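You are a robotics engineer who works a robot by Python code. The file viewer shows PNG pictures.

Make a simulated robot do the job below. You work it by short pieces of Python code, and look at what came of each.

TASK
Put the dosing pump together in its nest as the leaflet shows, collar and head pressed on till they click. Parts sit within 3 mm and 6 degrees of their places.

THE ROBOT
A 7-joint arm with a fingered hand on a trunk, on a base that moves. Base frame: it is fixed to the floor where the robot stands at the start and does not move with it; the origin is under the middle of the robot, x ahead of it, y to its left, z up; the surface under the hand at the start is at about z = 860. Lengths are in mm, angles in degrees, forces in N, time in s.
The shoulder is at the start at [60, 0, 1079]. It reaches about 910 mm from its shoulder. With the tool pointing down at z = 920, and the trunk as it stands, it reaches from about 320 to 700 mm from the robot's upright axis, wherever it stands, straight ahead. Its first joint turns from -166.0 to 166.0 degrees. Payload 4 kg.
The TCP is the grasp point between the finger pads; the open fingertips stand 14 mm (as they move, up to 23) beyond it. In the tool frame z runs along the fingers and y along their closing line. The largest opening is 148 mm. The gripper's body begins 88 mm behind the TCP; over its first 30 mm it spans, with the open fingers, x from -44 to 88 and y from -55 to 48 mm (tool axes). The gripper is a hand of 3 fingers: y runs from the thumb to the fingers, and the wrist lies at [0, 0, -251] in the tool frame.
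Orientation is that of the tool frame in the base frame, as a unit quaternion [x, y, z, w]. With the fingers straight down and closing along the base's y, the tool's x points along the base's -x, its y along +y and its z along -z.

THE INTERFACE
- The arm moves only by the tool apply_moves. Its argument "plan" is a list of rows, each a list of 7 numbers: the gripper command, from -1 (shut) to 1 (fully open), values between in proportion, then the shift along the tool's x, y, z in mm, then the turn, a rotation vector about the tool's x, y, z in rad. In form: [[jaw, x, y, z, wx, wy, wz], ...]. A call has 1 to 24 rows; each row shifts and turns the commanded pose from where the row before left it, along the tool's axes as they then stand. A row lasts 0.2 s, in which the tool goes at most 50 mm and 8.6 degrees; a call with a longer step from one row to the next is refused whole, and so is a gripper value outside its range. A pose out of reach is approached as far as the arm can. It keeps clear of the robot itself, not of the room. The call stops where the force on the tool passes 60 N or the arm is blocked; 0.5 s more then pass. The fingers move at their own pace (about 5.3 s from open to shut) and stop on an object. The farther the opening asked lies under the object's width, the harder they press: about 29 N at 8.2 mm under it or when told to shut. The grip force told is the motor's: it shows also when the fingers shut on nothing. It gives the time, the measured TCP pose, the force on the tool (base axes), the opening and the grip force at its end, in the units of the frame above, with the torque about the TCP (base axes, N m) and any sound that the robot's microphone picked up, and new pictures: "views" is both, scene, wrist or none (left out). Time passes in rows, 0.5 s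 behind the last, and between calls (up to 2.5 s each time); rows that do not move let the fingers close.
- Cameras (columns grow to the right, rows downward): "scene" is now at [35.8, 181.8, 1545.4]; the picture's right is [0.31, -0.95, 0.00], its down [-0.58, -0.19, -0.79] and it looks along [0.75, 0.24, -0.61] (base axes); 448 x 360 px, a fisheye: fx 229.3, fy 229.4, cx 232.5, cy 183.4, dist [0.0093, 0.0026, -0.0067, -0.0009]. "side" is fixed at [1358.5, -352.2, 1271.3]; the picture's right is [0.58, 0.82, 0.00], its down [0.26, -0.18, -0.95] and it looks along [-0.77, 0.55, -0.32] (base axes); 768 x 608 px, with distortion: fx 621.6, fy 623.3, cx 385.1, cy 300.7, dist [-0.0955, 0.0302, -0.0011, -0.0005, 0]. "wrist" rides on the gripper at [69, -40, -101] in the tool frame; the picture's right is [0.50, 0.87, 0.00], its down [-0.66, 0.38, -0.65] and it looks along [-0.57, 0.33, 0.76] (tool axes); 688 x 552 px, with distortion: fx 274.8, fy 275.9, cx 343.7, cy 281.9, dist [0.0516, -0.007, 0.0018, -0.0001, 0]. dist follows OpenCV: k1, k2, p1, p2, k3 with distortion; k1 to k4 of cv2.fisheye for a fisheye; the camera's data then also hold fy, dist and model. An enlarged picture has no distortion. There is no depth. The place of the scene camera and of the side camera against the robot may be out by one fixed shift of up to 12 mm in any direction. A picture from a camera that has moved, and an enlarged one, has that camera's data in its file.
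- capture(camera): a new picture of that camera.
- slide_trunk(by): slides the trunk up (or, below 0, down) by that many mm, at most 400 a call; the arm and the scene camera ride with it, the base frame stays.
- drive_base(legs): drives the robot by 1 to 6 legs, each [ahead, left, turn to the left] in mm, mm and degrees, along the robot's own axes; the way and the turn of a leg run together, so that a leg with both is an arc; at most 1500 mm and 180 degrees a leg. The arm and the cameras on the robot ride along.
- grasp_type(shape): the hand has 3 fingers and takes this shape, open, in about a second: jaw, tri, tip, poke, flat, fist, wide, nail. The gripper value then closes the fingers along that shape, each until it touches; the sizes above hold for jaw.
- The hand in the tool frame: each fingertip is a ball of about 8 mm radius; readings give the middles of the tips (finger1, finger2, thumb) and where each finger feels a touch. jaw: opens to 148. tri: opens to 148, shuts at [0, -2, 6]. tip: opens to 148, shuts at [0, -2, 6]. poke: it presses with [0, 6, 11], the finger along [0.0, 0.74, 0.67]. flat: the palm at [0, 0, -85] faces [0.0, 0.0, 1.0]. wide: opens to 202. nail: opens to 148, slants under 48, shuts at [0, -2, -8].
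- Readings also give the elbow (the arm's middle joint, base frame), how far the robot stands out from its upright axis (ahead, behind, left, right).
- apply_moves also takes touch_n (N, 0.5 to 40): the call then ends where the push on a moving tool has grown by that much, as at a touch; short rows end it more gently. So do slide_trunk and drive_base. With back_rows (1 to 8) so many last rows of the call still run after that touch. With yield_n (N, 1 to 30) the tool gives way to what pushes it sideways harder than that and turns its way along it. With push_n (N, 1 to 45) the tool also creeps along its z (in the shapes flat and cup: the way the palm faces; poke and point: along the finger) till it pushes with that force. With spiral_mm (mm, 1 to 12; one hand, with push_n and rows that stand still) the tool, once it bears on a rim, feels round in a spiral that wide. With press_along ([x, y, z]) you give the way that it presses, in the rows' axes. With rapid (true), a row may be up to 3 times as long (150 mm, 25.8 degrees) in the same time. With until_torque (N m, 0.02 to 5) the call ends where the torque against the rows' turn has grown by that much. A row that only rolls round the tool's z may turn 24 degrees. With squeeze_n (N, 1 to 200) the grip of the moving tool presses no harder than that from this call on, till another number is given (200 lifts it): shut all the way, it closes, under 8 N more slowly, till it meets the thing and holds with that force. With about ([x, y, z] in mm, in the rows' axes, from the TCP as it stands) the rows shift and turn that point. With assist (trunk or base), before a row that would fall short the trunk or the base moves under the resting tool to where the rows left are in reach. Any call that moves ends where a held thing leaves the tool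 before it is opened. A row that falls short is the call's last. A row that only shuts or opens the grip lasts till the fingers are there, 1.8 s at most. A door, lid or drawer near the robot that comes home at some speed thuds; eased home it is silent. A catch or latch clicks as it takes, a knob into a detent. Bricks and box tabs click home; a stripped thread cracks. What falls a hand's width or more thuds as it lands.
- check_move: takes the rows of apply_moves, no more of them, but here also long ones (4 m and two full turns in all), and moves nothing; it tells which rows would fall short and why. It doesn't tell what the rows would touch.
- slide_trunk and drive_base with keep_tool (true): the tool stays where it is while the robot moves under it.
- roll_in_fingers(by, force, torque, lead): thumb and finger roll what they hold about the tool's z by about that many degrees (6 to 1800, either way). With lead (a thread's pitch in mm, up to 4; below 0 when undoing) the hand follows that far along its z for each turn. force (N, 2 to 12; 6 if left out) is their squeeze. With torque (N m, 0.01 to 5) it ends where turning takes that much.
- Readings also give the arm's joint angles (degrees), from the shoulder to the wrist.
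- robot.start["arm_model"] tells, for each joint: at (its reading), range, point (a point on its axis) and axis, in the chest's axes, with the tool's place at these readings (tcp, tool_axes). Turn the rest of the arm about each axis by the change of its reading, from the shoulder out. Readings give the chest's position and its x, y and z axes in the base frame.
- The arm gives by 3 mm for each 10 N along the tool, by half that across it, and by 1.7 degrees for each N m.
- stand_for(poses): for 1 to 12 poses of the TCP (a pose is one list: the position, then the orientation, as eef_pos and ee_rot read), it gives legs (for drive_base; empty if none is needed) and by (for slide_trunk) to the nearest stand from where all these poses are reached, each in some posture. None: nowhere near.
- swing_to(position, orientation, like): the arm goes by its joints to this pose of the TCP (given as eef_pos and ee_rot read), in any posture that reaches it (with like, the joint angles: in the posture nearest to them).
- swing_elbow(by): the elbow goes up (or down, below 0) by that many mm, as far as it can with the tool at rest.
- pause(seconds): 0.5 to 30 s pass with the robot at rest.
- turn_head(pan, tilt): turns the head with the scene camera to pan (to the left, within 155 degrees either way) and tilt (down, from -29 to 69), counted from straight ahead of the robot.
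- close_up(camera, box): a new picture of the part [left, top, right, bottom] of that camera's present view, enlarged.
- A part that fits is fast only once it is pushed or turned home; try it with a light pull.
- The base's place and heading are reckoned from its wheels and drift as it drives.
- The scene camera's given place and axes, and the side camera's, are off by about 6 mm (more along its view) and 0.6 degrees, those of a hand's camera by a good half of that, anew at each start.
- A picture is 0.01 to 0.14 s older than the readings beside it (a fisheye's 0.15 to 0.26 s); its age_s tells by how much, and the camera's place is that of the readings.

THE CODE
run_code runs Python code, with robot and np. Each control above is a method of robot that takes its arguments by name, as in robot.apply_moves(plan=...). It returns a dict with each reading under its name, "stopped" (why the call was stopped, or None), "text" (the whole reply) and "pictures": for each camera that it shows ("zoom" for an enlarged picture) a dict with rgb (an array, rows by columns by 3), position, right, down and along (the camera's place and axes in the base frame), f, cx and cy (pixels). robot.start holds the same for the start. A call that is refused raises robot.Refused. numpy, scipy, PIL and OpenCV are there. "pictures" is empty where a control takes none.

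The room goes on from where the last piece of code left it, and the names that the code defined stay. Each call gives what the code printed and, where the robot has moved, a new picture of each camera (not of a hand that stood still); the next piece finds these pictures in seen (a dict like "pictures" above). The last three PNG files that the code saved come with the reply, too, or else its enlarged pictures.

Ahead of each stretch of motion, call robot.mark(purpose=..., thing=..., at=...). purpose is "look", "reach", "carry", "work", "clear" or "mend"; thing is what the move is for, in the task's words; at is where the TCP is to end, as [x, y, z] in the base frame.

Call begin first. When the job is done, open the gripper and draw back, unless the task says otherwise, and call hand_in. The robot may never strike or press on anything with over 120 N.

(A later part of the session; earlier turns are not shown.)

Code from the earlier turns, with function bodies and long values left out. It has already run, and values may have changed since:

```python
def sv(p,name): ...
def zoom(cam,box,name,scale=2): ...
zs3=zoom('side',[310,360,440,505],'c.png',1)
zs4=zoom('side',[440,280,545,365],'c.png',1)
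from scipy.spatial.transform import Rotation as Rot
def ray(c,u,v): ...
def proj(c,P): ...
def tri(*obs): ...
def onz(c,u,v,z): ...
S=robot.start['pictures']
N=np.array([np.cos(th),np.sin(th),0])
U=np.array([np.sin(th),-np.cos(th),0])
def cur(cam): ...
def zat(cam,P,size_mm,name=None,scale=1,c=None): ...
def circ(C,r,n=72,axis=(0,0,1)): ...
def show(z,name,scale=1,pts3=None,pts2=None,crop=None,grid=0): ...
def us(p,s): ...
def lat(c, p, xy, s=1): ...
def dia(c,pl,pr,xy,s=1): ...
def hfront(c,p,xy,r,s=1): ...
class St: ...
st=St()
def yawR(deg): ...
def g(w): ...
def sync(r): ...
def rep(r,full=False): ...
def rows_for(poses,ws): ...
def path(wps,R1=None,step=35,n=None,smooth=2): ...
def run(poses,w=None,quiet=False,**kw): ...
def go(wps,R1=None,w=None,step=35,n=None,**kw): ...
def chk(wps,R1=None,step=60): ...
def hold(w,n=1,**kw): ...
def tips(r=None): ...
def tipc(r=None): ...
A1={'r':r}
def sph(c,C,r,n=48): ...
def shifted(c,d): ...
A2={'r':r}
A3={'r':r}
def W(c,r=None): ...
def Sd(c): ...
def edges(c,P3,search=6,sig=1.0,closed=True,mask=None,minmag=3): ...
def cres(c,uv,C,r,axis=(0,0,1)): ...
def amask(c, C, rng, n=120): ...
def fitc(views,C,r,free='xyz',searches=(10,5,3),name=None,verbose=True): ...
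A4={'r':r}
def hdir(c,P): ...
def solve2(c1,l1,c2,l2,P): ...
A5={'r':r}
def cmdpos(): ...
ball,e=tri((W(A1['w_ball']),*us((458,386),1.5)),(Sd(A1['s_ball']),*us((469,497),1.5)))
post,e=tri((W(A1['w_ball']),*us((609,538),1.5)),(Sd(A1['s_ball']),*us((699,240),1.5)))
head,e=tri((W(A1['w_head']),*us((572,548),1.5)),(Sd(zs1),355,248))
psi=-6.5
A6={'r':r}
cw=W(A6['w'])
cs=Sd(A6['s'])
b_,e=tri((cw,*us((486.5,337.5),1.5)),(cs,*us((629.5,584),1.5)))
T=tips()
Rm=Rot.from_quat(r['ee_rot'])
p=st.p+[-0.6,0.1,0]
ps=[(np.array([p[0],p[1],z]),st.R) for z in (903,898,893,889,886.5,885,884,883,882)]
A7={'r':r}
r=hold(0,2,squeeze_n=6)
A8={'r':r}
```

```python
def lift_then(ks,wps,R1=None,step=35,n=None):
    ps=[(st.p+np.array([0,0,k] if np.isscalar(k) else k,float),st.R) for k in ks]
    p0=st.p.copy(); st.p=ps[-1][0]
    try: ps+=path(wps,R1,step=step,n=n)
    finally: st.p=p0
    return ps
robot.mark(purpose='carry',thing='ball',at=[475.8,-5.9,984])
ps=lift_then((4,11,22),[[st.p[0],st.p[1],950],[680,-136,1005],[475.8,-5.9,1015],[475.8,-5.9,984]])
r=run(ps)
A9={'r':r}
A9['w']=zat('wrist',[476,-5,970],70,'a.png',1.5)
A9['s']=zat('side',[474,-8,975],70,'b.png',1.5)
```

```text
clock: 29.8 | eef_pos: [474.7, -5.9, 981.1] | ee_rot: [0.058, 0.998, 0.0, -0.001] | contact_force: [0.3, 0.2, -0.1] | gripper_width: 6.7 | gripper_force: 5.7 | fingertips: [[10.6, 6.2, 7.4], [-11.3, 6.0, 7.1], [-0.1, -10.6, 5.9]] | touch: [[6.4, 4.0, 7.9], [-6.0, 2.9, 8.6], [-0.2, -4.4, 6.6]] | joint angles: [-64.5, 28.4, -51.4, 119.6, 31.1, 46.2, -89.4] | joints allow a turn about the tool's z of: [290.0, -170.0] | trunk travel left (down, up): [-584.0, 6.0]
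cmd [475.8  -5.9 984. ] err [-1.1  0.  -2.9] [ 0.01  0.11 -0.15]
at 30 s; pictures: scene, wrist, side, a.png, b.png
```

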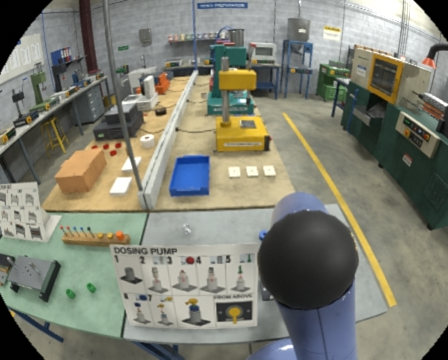

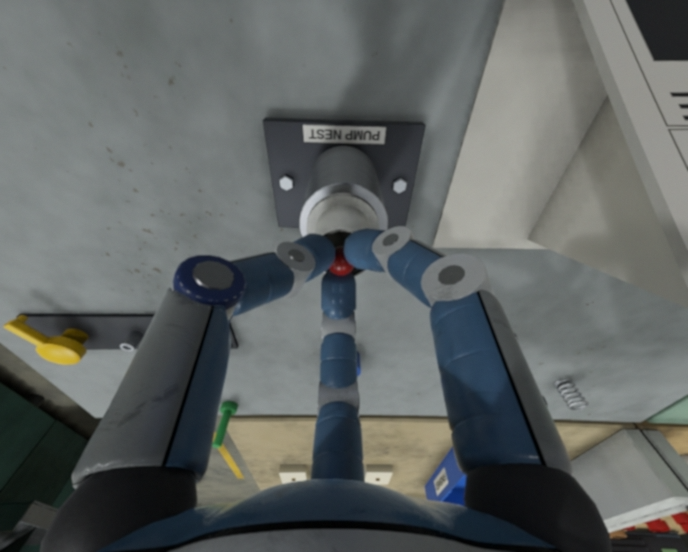

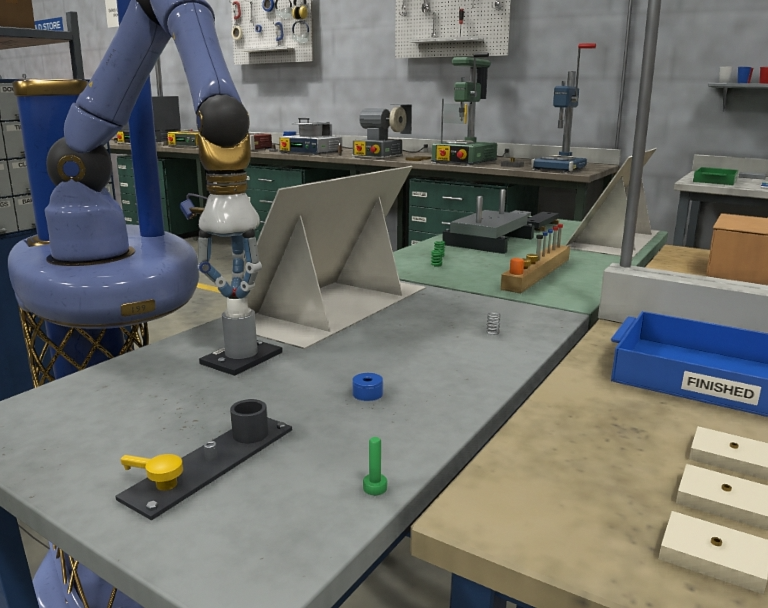

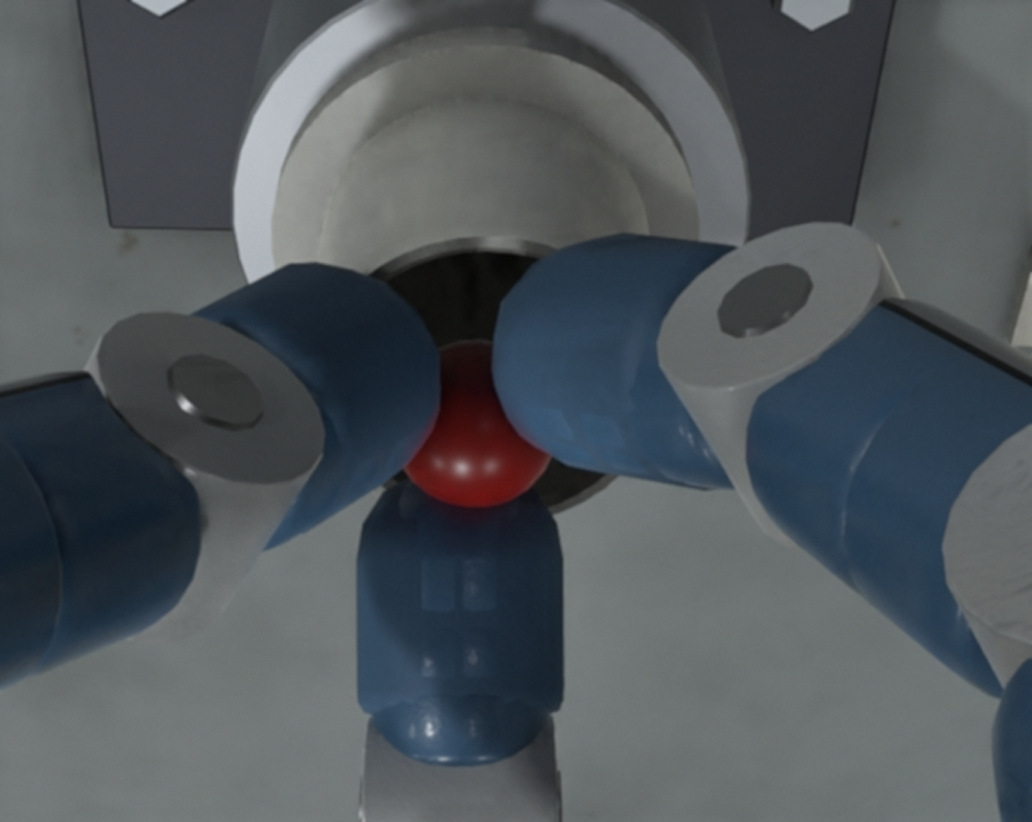

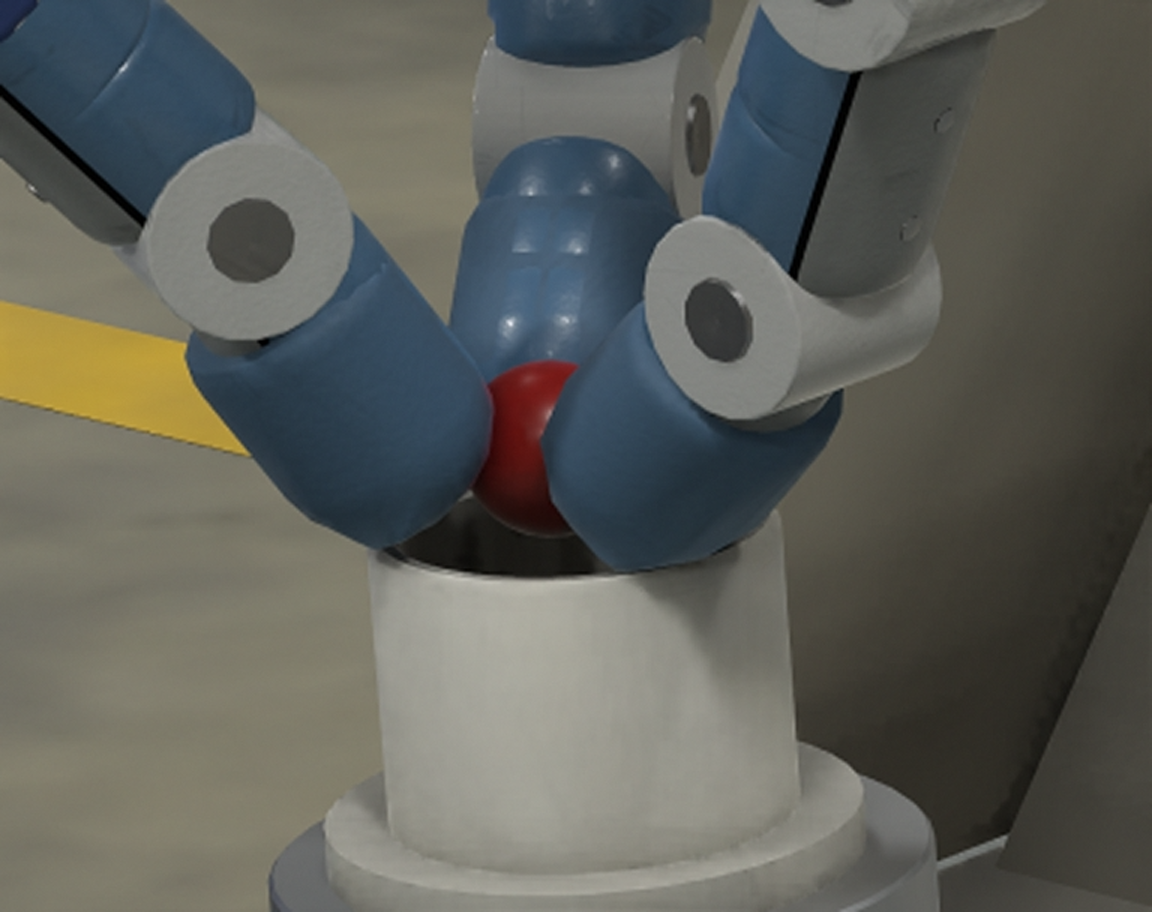

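```python
robot.mark(purpose='clear',thing='ball',at=[560,-20,1060])
r=hold(22,1)
# rise on the way toward the gap behind the leaflet; the hand camera then looks down the bore
r=go([st.p+[0,0,35],[549,27,1060]],w=40,step=30)
A10={'r':r}
A10['w']=zat('wrist',[476,-4,955],70,'a.png',1.5)
c0=dict(S['scene']); c0.pop('dist'); c0.pop('fy'); c0.update(f=319.6,cx=57.0,cy=-62.7)
for p in [(482,443),(490,470),(513,468),(30,510),(32,480),(8,512)]:
    P=onz(c0,*us(p,2),0); print('foot',P,'u,n',round(P@U),round(P@N))
for p in [(90,545),(70,660)]:
    P=onz(c0,*us(p,2),60); print('wheel',P)
zl=zoom('scene',[180,280,400,360],'b.png',2); print(zl['f'],zl['cx'],zl['cy'])
zm=zoom('side',[0,480,200,608],'c.png',1); print(zm['f'],zm['cx'],zm['cy'])
```

```text
clock: 31.0 | eef_pos: [474.8, -6.3, 981.1] | ee_rot: [0.057, 0.998, 0.001, -0.001] | contact_force: [0.1, 0.3, 0.0] | mean force: [0.18, -0.02, 0.26] | gripper_width: 23.1 | gripper_force: 0.0 | fingertips: [[17.8, 10.6, 6.1], [-17.6, 9.4, 5.8], [0.4, -19.6, 5.6]] | joint angles: [-64.4, 28.4, -51.4, 119.6, 31.1, 46.2, -89.5] | joints allow a turn about the tool's z of: [290.0, -170.0] | trunk travel left (down, up): [-584.0, 6.0]
cmd [475.8  -5.9 984. ] err [-1.  -0.4 -2.9] [ 0.12  0.11 -0.04]
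clock: 32.7 | eef_pos: [547.8, 27.5, 1060.0] | ee_rot: [0.057, 0.998, -0.001, -0.002] | contact_force: [-0.6, -0.2, -0.2] | gripper_width: 39.0 | gripper_force: 0.1 | fingertips: [[23.6, 13.3, 5.9], [-23.6, 14.1, 6.4], [-0.5, -28.1, 6.4]] | joint angles: [-60.2, 32.8, -52.2, 96.6, 28.3, 65.0, -83.6] | joints allow a turn about the tool's z of: [280.0, -100.0] | trunk travel left (down, up): [-584.0, 6.0]
cmd [ 549.   27. 1060.] err [-1.2  0.5  0. ] [-0.1   0.24 -0.04]
foot [ 520.33 -372.35    0.  ] u,n 542 340
foot [ 484.52 -381.35   -0.  ] u,n 537 304
foot [ 500.11 -421.05    0.  ] u,n 579 303
foot [184.42 383.17   0.  ] u,n -285 316
foot [220.61 395.28   0.  ] u,n -282 354
foot [170.51 418.34   0.  ] u,n -322 316
wheel [171.16 266.83  60.  ]
wheel [ 51.73 255.48  60.  ]
295.6 86.4 -34.0
2188.8 1430.3 -541.5
at 33 s; pictures: scene, wrist, side, a.png, b.png, c.png
```

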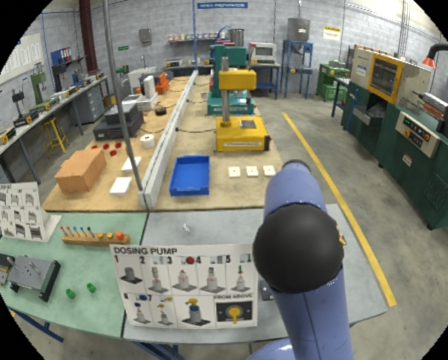

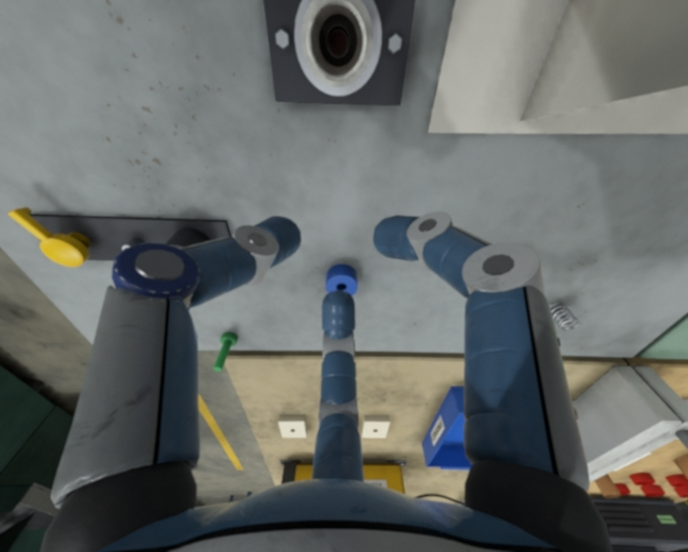

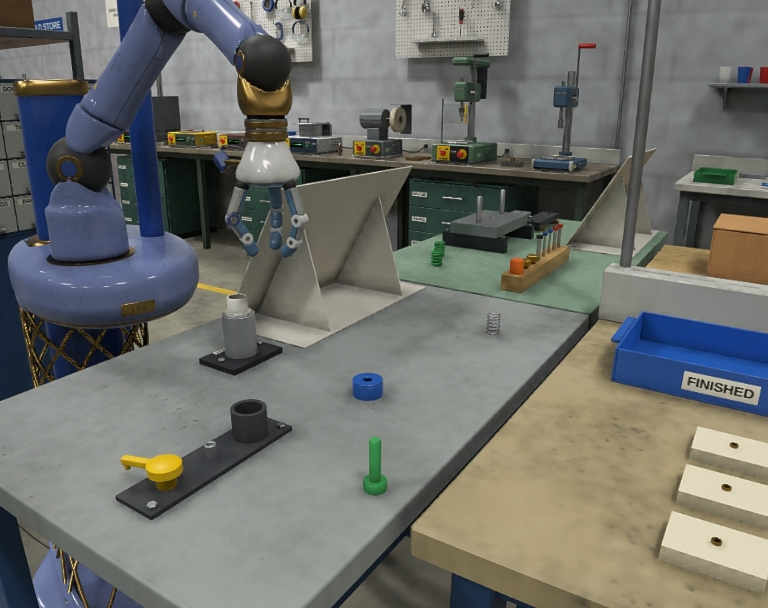

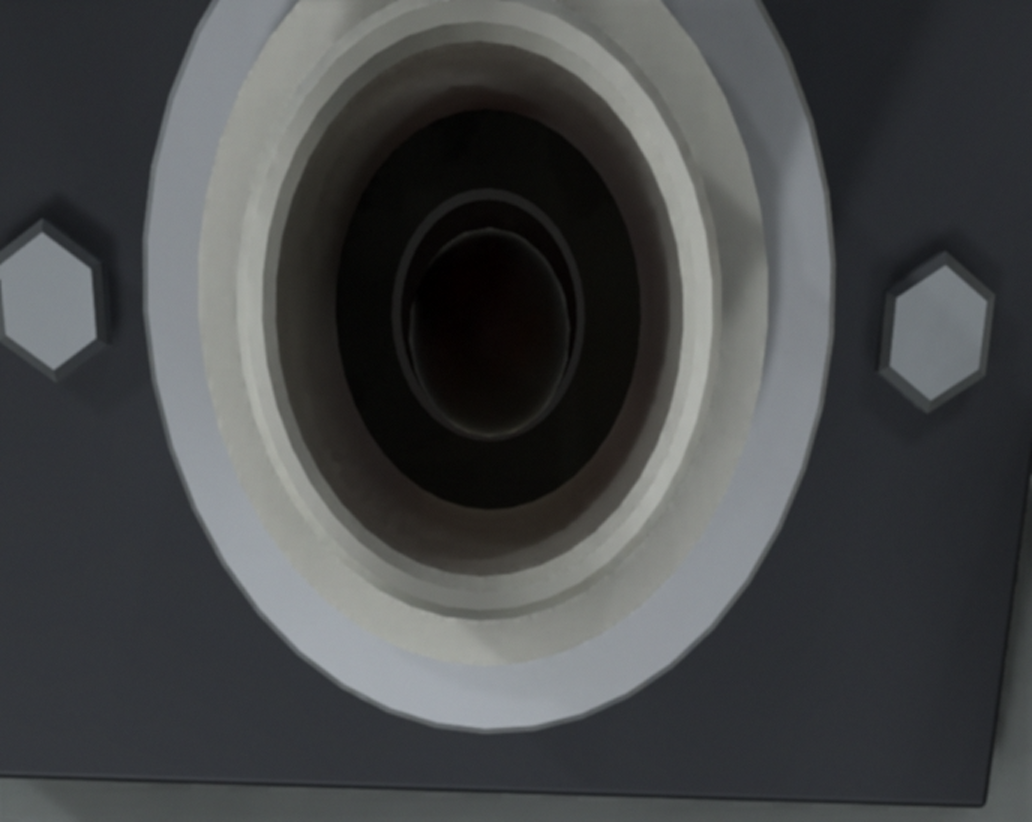

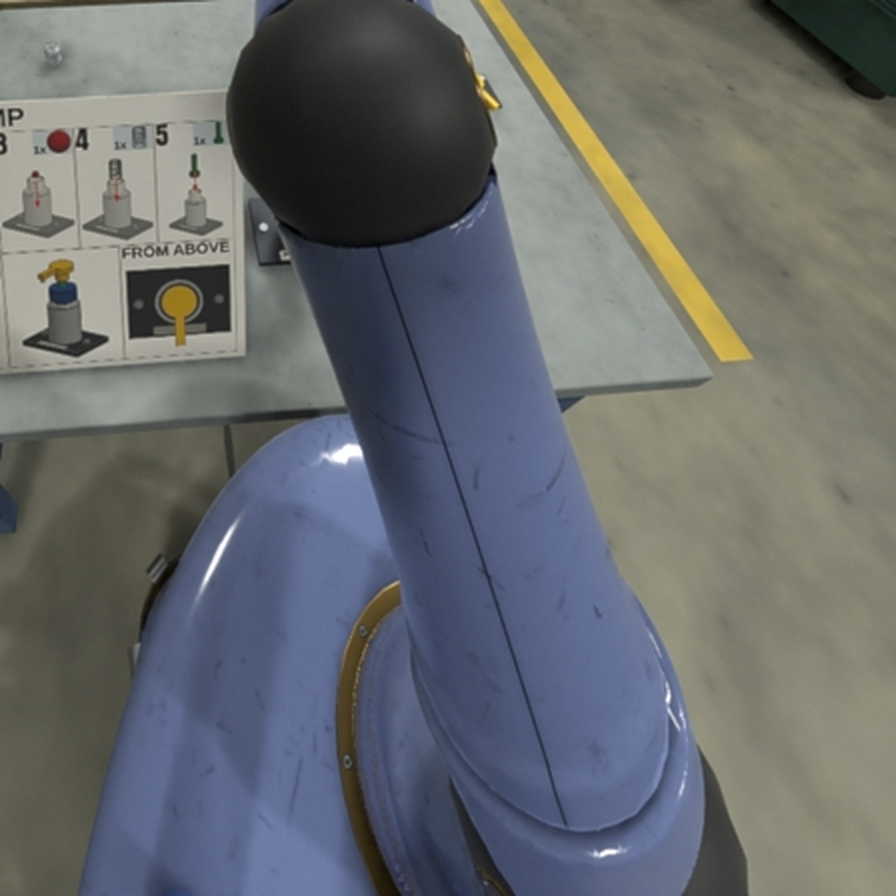

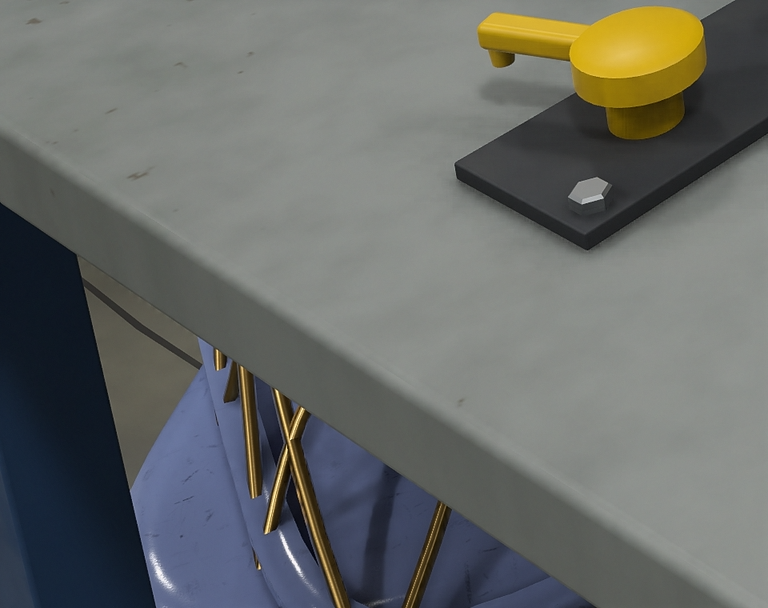

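```python
def tiltR(yaw,az,t):
    # fingers lean toward azimuth az by t degrees
    ax=np.array([np.sin(np.radians(az)),-np.cos(np.radians(az)),0])
    return Rot.from_rotvec(ax*np.radians(t))*yawR(yaw)
print(tiltR(0,0,20).apply([0,0,1]))
for t in (0,8,15,22,30):
    print(t,'piston',robot.stand_for(poses=[[890,-28,920]+list(map(float,tiltR(0,8,t).as_quat()))])['text'].replace('\n',' '),
      '| spring',robot.stand_for(poses=[[631,408,895]+list(map(float,tiltR(0,46,t).as_quat()))])['text'].replace('\n',' '))
zc=zoom('side',[0,220,220,400],'c.png',1.5)
cs=Sd(zc)
for nm,p in dict(plate=(732,443),plate_bot=(735,475),ring=(486,182),n1=(517,623),n2=(708,580),band=(740,517),low=(740,527)).items():
    o,d=ray(cs,*us(p,1.5)); print(nm,[ (o+d*(x-o[0])/d[0]).round() for x in (117,200,294)])
print('table edge',[onz(cs,*us(p,1.5),862)@N for p in [(20,908),(600,697),(1150,492)]])
```

```text
[ 0.34  0.   -0.94]
0 piston legs: [[225.0, 0.0, 0.0]] by: -200.0 | spring legs: [[150.0, 225.0, 0.0], [0.0, 0.0, 15.0]] by: -200.0
8 piston legs: [[225.0, 0.0, 0.0]] by: -200.0 | spring legs: [[150.0, 150.0, 0.0]] by: -200.0
15 piston legs: [[225.0, 0.0, 0.0]] by: -200.0 | spring legs: [[150.0, 150.0, 0.0]] by: -200.0
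22 piston legs: [[225.0, 0.0, 0.0]] by: -200.0 | spring legs: [[75.0, 150.0, 0.0]] by: -200.0
30 piston legs: [[150.0, -75.0, 0.0]] by: 0.0 | spring legs: [[0.0, 150.0, 0.0]] by: 0.0
plate [array([117., -78., 860.]), array([200., -96., 887.]), array([ 294., -117.,  918.])]
plate_bot [array([117., -79., 846.]), array([200., -97., 874.]), array([ 294., -117.,  906.])]
ring [array([ 117., -154.,  980.]), array([ 200., -167.,  999.]), array([ 294., -181., 1021.])]
n1 [array([ 117., -168.,  802.]), array([ 200., -180.,  833.]), array([ 294., -193.,  868.])]
n2 [array([117., -95., 803.]), array([ 200., -112.,  834.]), array([ 294., -131.,  870.])]
band [array([117., -79., 828.]), array([200., -97., 857.]), array([ 294., -117.,  890.])]
low [array([117., -80., 823.]), array([200., -98., 853.]), array([ 294., -118.,  887.])]
table edge [np.float64(255.99266809022637), np.float64(264.2122494751688), np.float64(270.77764750330584)]
at 33 s; pictures: scene, wrist, side, c.png
```

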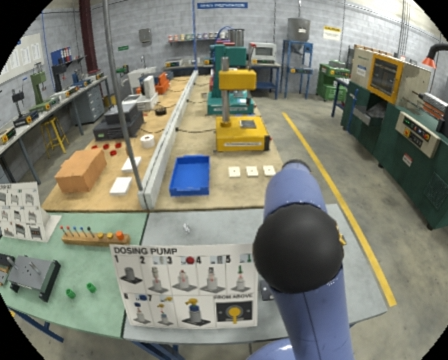

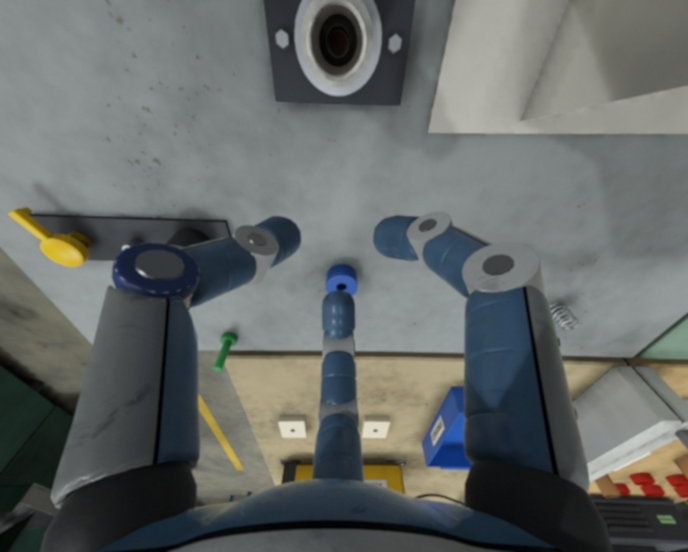

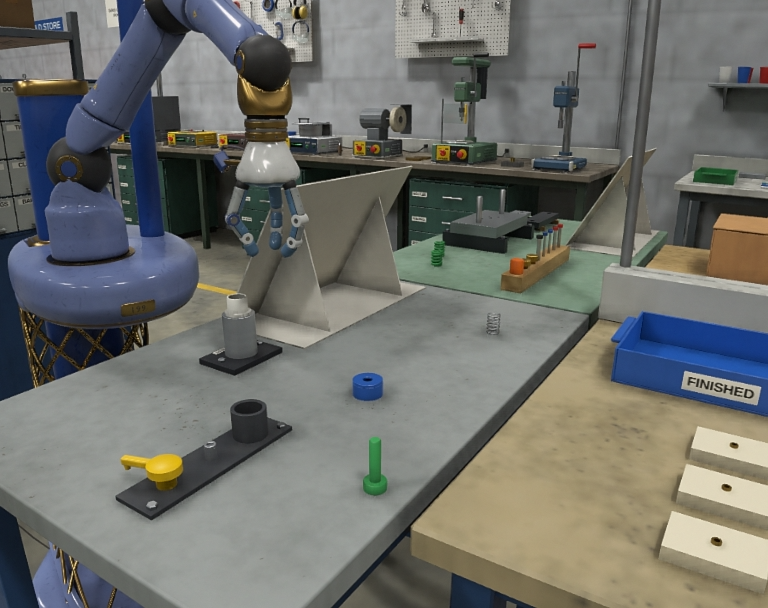

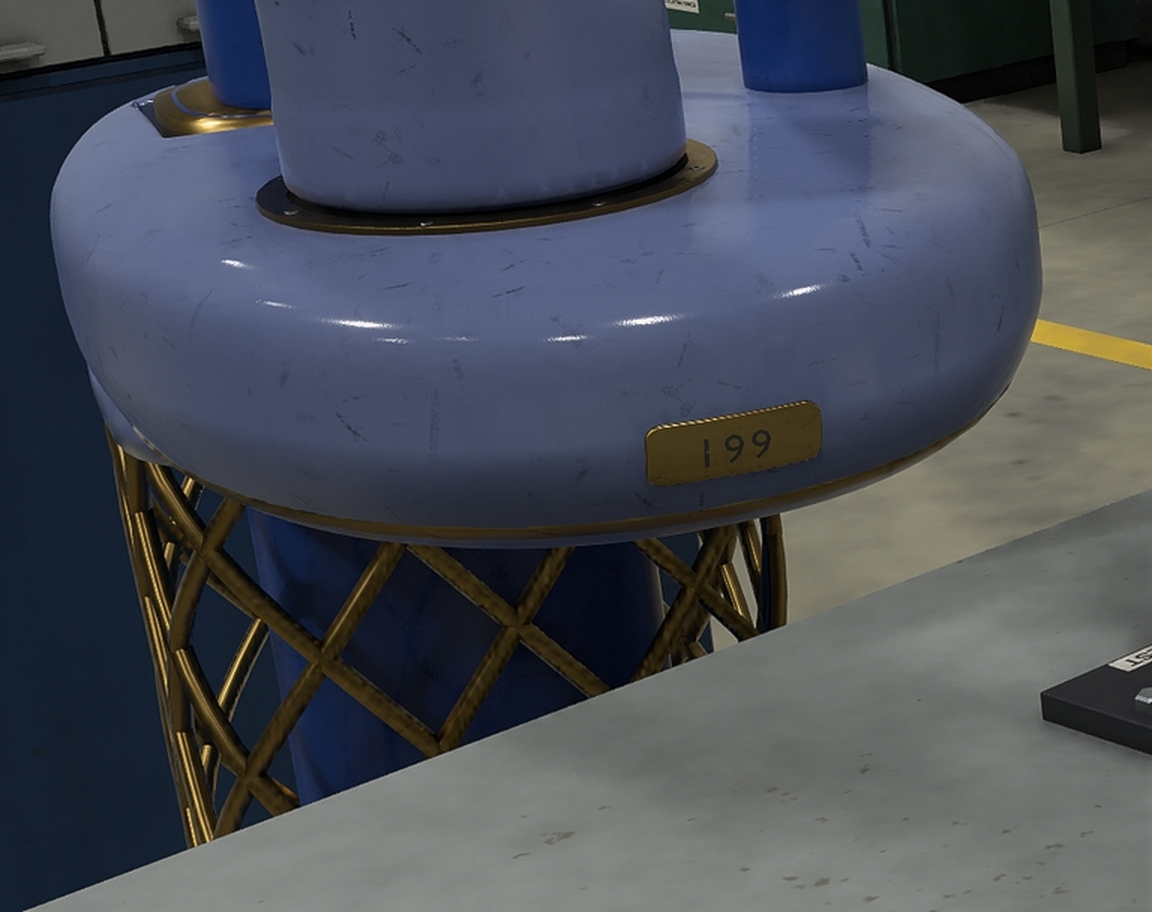

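```python
robot.mark(purpose='reach',thing='spring',at=[631,408,895])
r=robot.slide_trunk(by=5); rep(r)
d=-11*U+92*N
r=robot.drive_base(legs=[[float(d[0]),float(d[1]),0]]); rep(r,True); sync(r)
st.p=cmdpos(); print(st.p)
zc=zoom('side',[0,220,300,400],'c.png',1.5)
B0={'r':r}
B0['w_collar']=zat('wrist',[697,92,880],80,'a.png',1)
B0['w_spring']=zat('wrist',[631,408,880],80,'b.png',1)
```

```text
clock: 33.4 | eef_pos: [546.8, 27.2, 1063.0] | ee_rot: [0.057, 0.998, 0.001, 0.0] | contact_force: [0.1, -0.3, -0.5] | gripper_width: 39.0 | gripper_force: 0.0 | fingertips: [[23.6, 13.3, 5.9], [-23.6, 14.1, 6.4], [-0.5, -28.1, 6.4]] | joint angles: [-60.4, 32.9, -52.7, 96.8, 28.6, 64.9, -83.9] | trunk travel left (down, up): [-589.0, 1.0]
clock: 35.0
eef_pos: [628.9, 72.0, 1063.9]
ee_rot: [0.057, 0.998, 0.001, 0.0]
contact_force: [-0.1, 0.3, 0.8]
wrist_torque: [0.01, -0.02, -0.01]
gripper_width: 39.0
gripper_force: 0.0
shape: jaw
fingertips: [[23.6, 13.3, 5.9], [-23.6, 14.1, 6.4], [-0.5, -28.1, 6.4]]
joint angles: [-60.5, 32.9, -52.7, 96.8, 28.6, 64.9, -83.9]
elbow: [321.9, 57.6, 1422.3]
trunk travel left (down, up): [-588.0, 2.0]
robot x, y, heading: [140.6, -104.1, -0.1]
stands out: [556.0, 329.0, 339.0, 287.0]
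chest position: [138.8, -104.2, 1152.3]
chest axes: [[1.0, -0.0005, 0.0001], [0.0005, 1.0, -0.0001], [-0.0001, 0.0001, 1.0]]
head pan, tilt: [17.9, 37.7]
[ 628.86   72.24 1064.36]
at 35 s; pictures: scene, wrist, side, c.png, a.png, b.png
```

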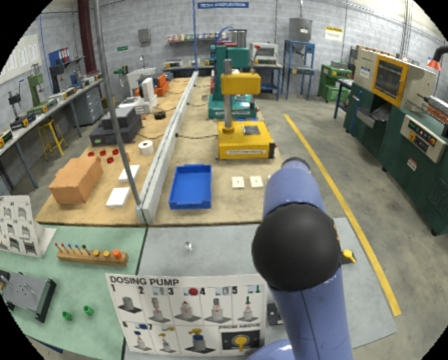

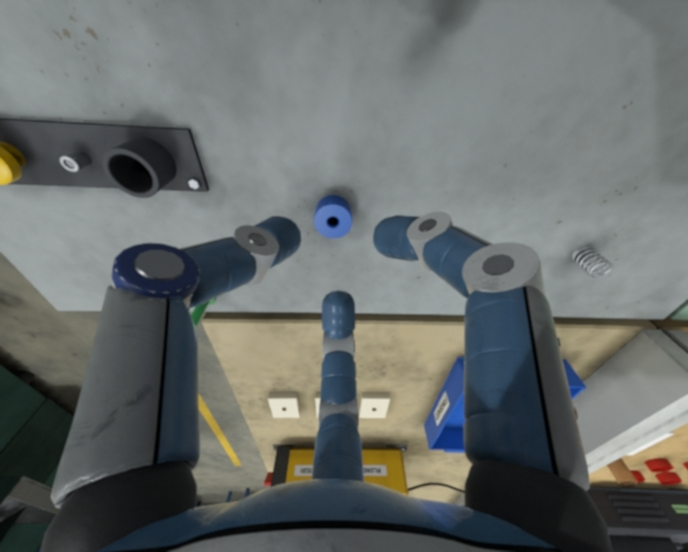

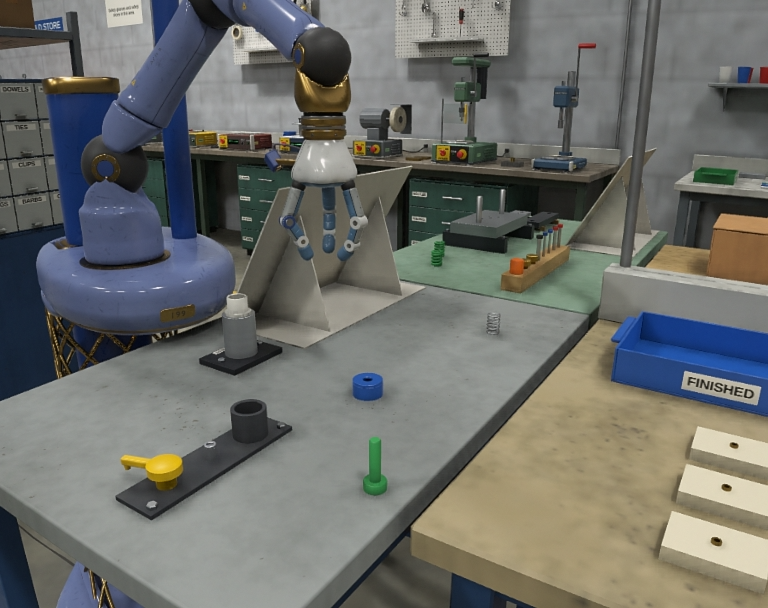

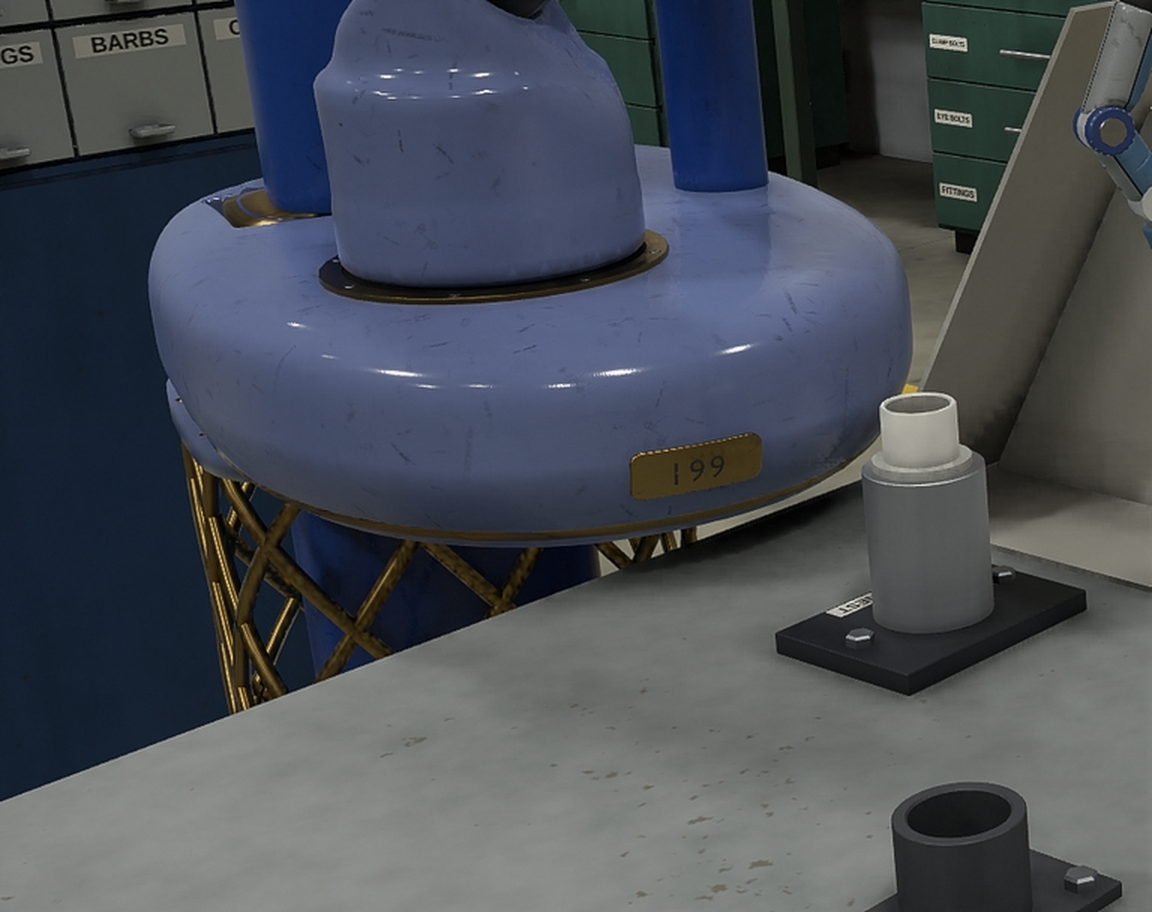

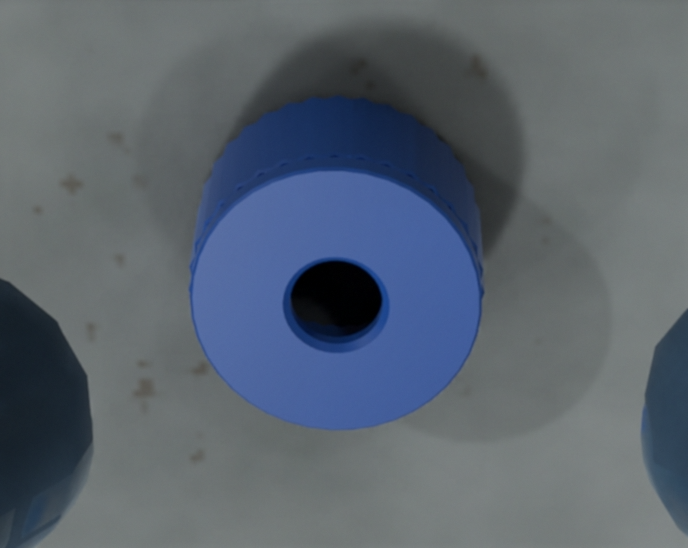

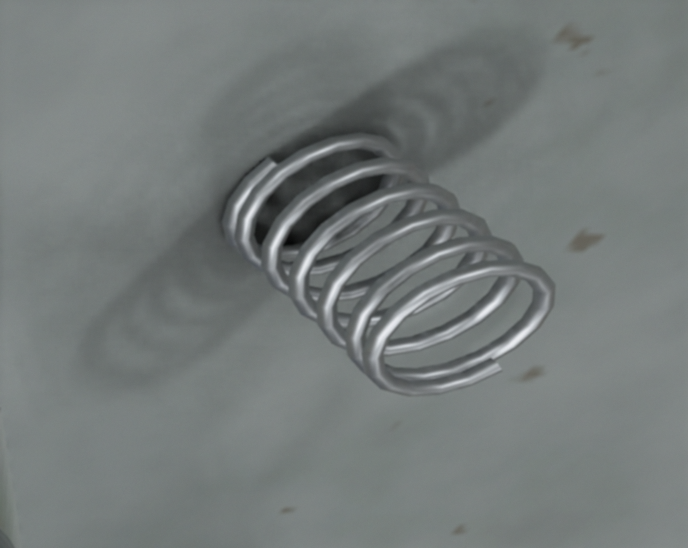

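```python
collar,e=tri((W(B0['w_collar']),336,303),(Sd(zs3),353,78));print('collar',collar,e)
print('spring top',tri((W(B0['w_spring']),460,326),(Sd(zs4),392,249)),'bot',tri((W(B0['w_spring']),312,195),(Sd(zs4),385,375)))
sh=np.array(r['chest position'])+[60,0,0]
def swivel(r):
    w=np.array(r['eef_pos'])+Rot.from_quat(r['ee_rot']).apply([0,0,-251]); e=np.array(r['elbow']); a=(w-sh)/np.linalg.norm(w-sh)
    v=e-sh; v-=a*(v@a); up=np.array([0,0,1.])-a*a[2]; up/=np.linalg.norm(up); left=np.cross(up,a)
    return np.degrees(np.arctan2(v@left,v@up))
print('swivel now',swivel(r))
L0=np.array([462,83,1124.]);L1=np.array([312,466,1124.])
def clear(P,R,sw):
    w=np.array(P)+R.apply([0,0,-251]); D=np.linalg.norm(w-sh); a=(w-sh)/D
    x=(338.8**2-325.4**2+D*D)/(2*D); h=np.sqrt(max(338.8**2-x*x,0)); up=np.array([0,0,1.])-a*a[2]; up/=np.linalg.norm(up); left=np.cross(up,a)
    e=sh+a*x+h*(up*np.cos(np.radians(sw))+left*np.sin(np.radians(sw)))
    A=np.vstack([np.linspace(sh,e,40),np.linspace(e,w,40)]); L=np.linspace(L0,L1,100)
    return round(D),e.round(),round(np.linalg.norm(A[:,None]-L[None],axis=2).min())
for t in (8,10,13,16):
    print(t,[clear([632,410,893],tiltR(20,50,t),s) for s in (0,20,40)])
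Rs=tiltR(20,50,11)
chk([[660,250,1010],[632,410,960],[632,410,890]],Rs)
```

```text
collar [698.34  94.08 884.84] [1.3, 1.3]
spring top (array([625.93, 414.73, 893.56]), [2.2, 2.2]) bot (array([626.19, 415.01, 859.92]), [2.5, 2.5])
swivel now 27.656495852350137
8 [(638, array([ 410.,  146., 1240.]), 100), (638, array([ 385.,  167., 1234.]), 92), (638, array([ 364.,  184., 1218.]), 78)]
10 [(629, array([ 407.,  143., 1253.]), 108), (629, array([ 379.,  167., 1246.]), 99), (629, array([ 354.,  187., 1228.]), 82)]
13 [(616, array([ 404.,  139., 1269.]), 114), (616, array([ 371.,  166., 1261.]), 104), (616, array([ 342.,  190., 1240.]), 86)]
16 [(603, array([ 401.,  135., 1282.]), 117), (603, array([ 364.,  166., 1273.]), 106), (603, array([ 332.,  192., 1249.]), 88)]
every row is in reach
fingertips at the last pose, as now bent (base frame): [[605.0, 416.0, 881.0], [650.0, 432.0, 889.0], [642.0, 385.0, 881.0]]
at 35 s; pictures: scene, wrist, side
```

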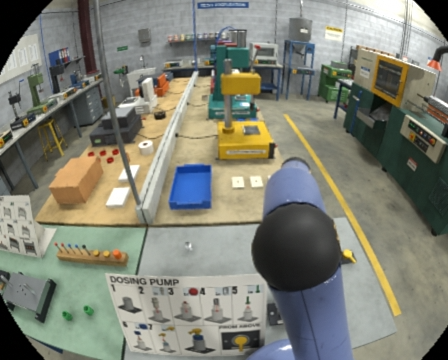

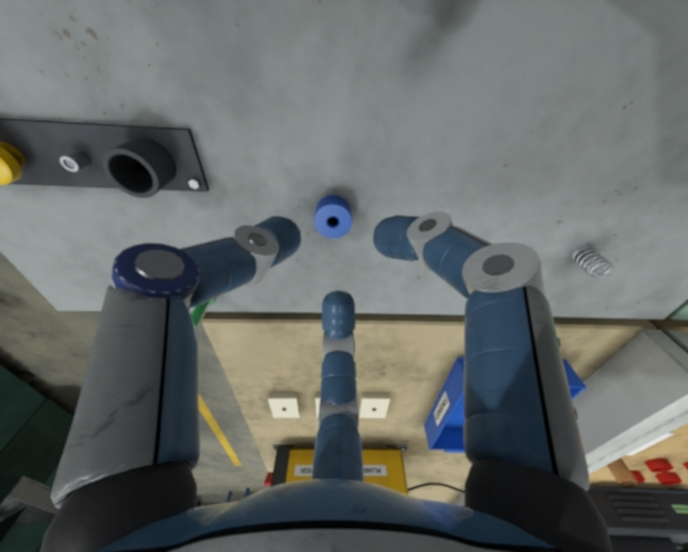

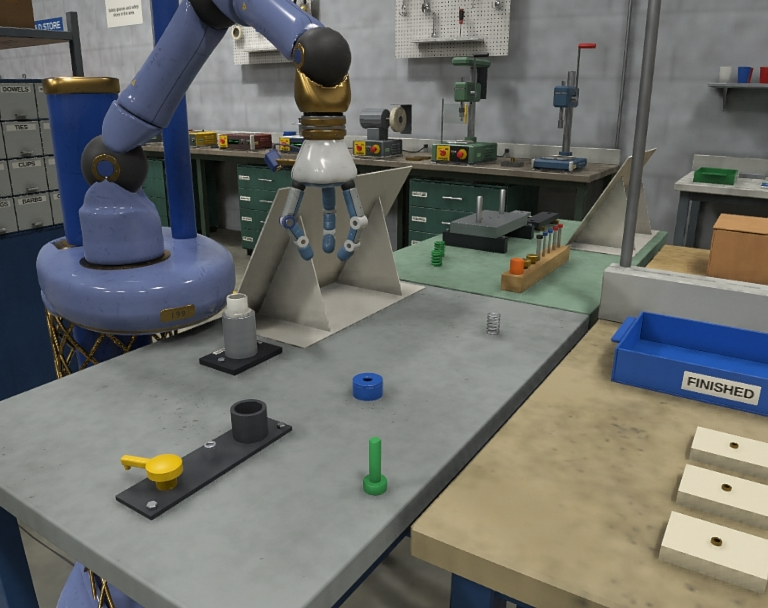

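```python
robot.mark(purpose='reach',thing='spring',at=[627,412,891])
st.R=yawR(psi)
r=go([[665,250,1010],[627,412,965],[627,412,925]],Rs,w=40,step=35)
print(r['elbow'],swivel(r),clear([627,412,890],Rs,swivel(r)))
B1={'r':r}
B1['w']=zat('wrist',[628,413,895],80,'a.png',1.5)
B1['s']=zat('side',[627,408,900],90,'b.png',1.5)
B1['c']=zat('scene',[630,408,900],110,'c.png',2)
```

```text
clock: 38.2 | eef_pos: [625.8, 410.7, 924.9] | ee_rot: [-0.171, 0.981, 0.061, 0.073] | contact_force: [0.1, -0.3, 0.0] | gripper_width: 39.1 | gripper_force: 0.0 | fingertips: [[23.6, 13.3, 5.9], [-23.6, 14.1, 6.4], [-0.5, -28.1, 6.4]] | joint angles: [-65.2, 66.7, -35.6, 53.0, 38.0, 58.5, -75.9] | joints allow a turn about the tool's z of: [250.0, -120.0] | trunk travel left (down, up): [-588.0, 2.0]
cmd [627. 412. 925.] err [-1.2 -1.3 -0.1] [-0.07  0.05 -0.22]
[352.5, 179.2, 1259.5] 32.615059633503826 (623, array([ 356.,  183., 1241.]), 89)
at 38 s; pictures: scene, wrist, side, a.png, b.png, c.png
```

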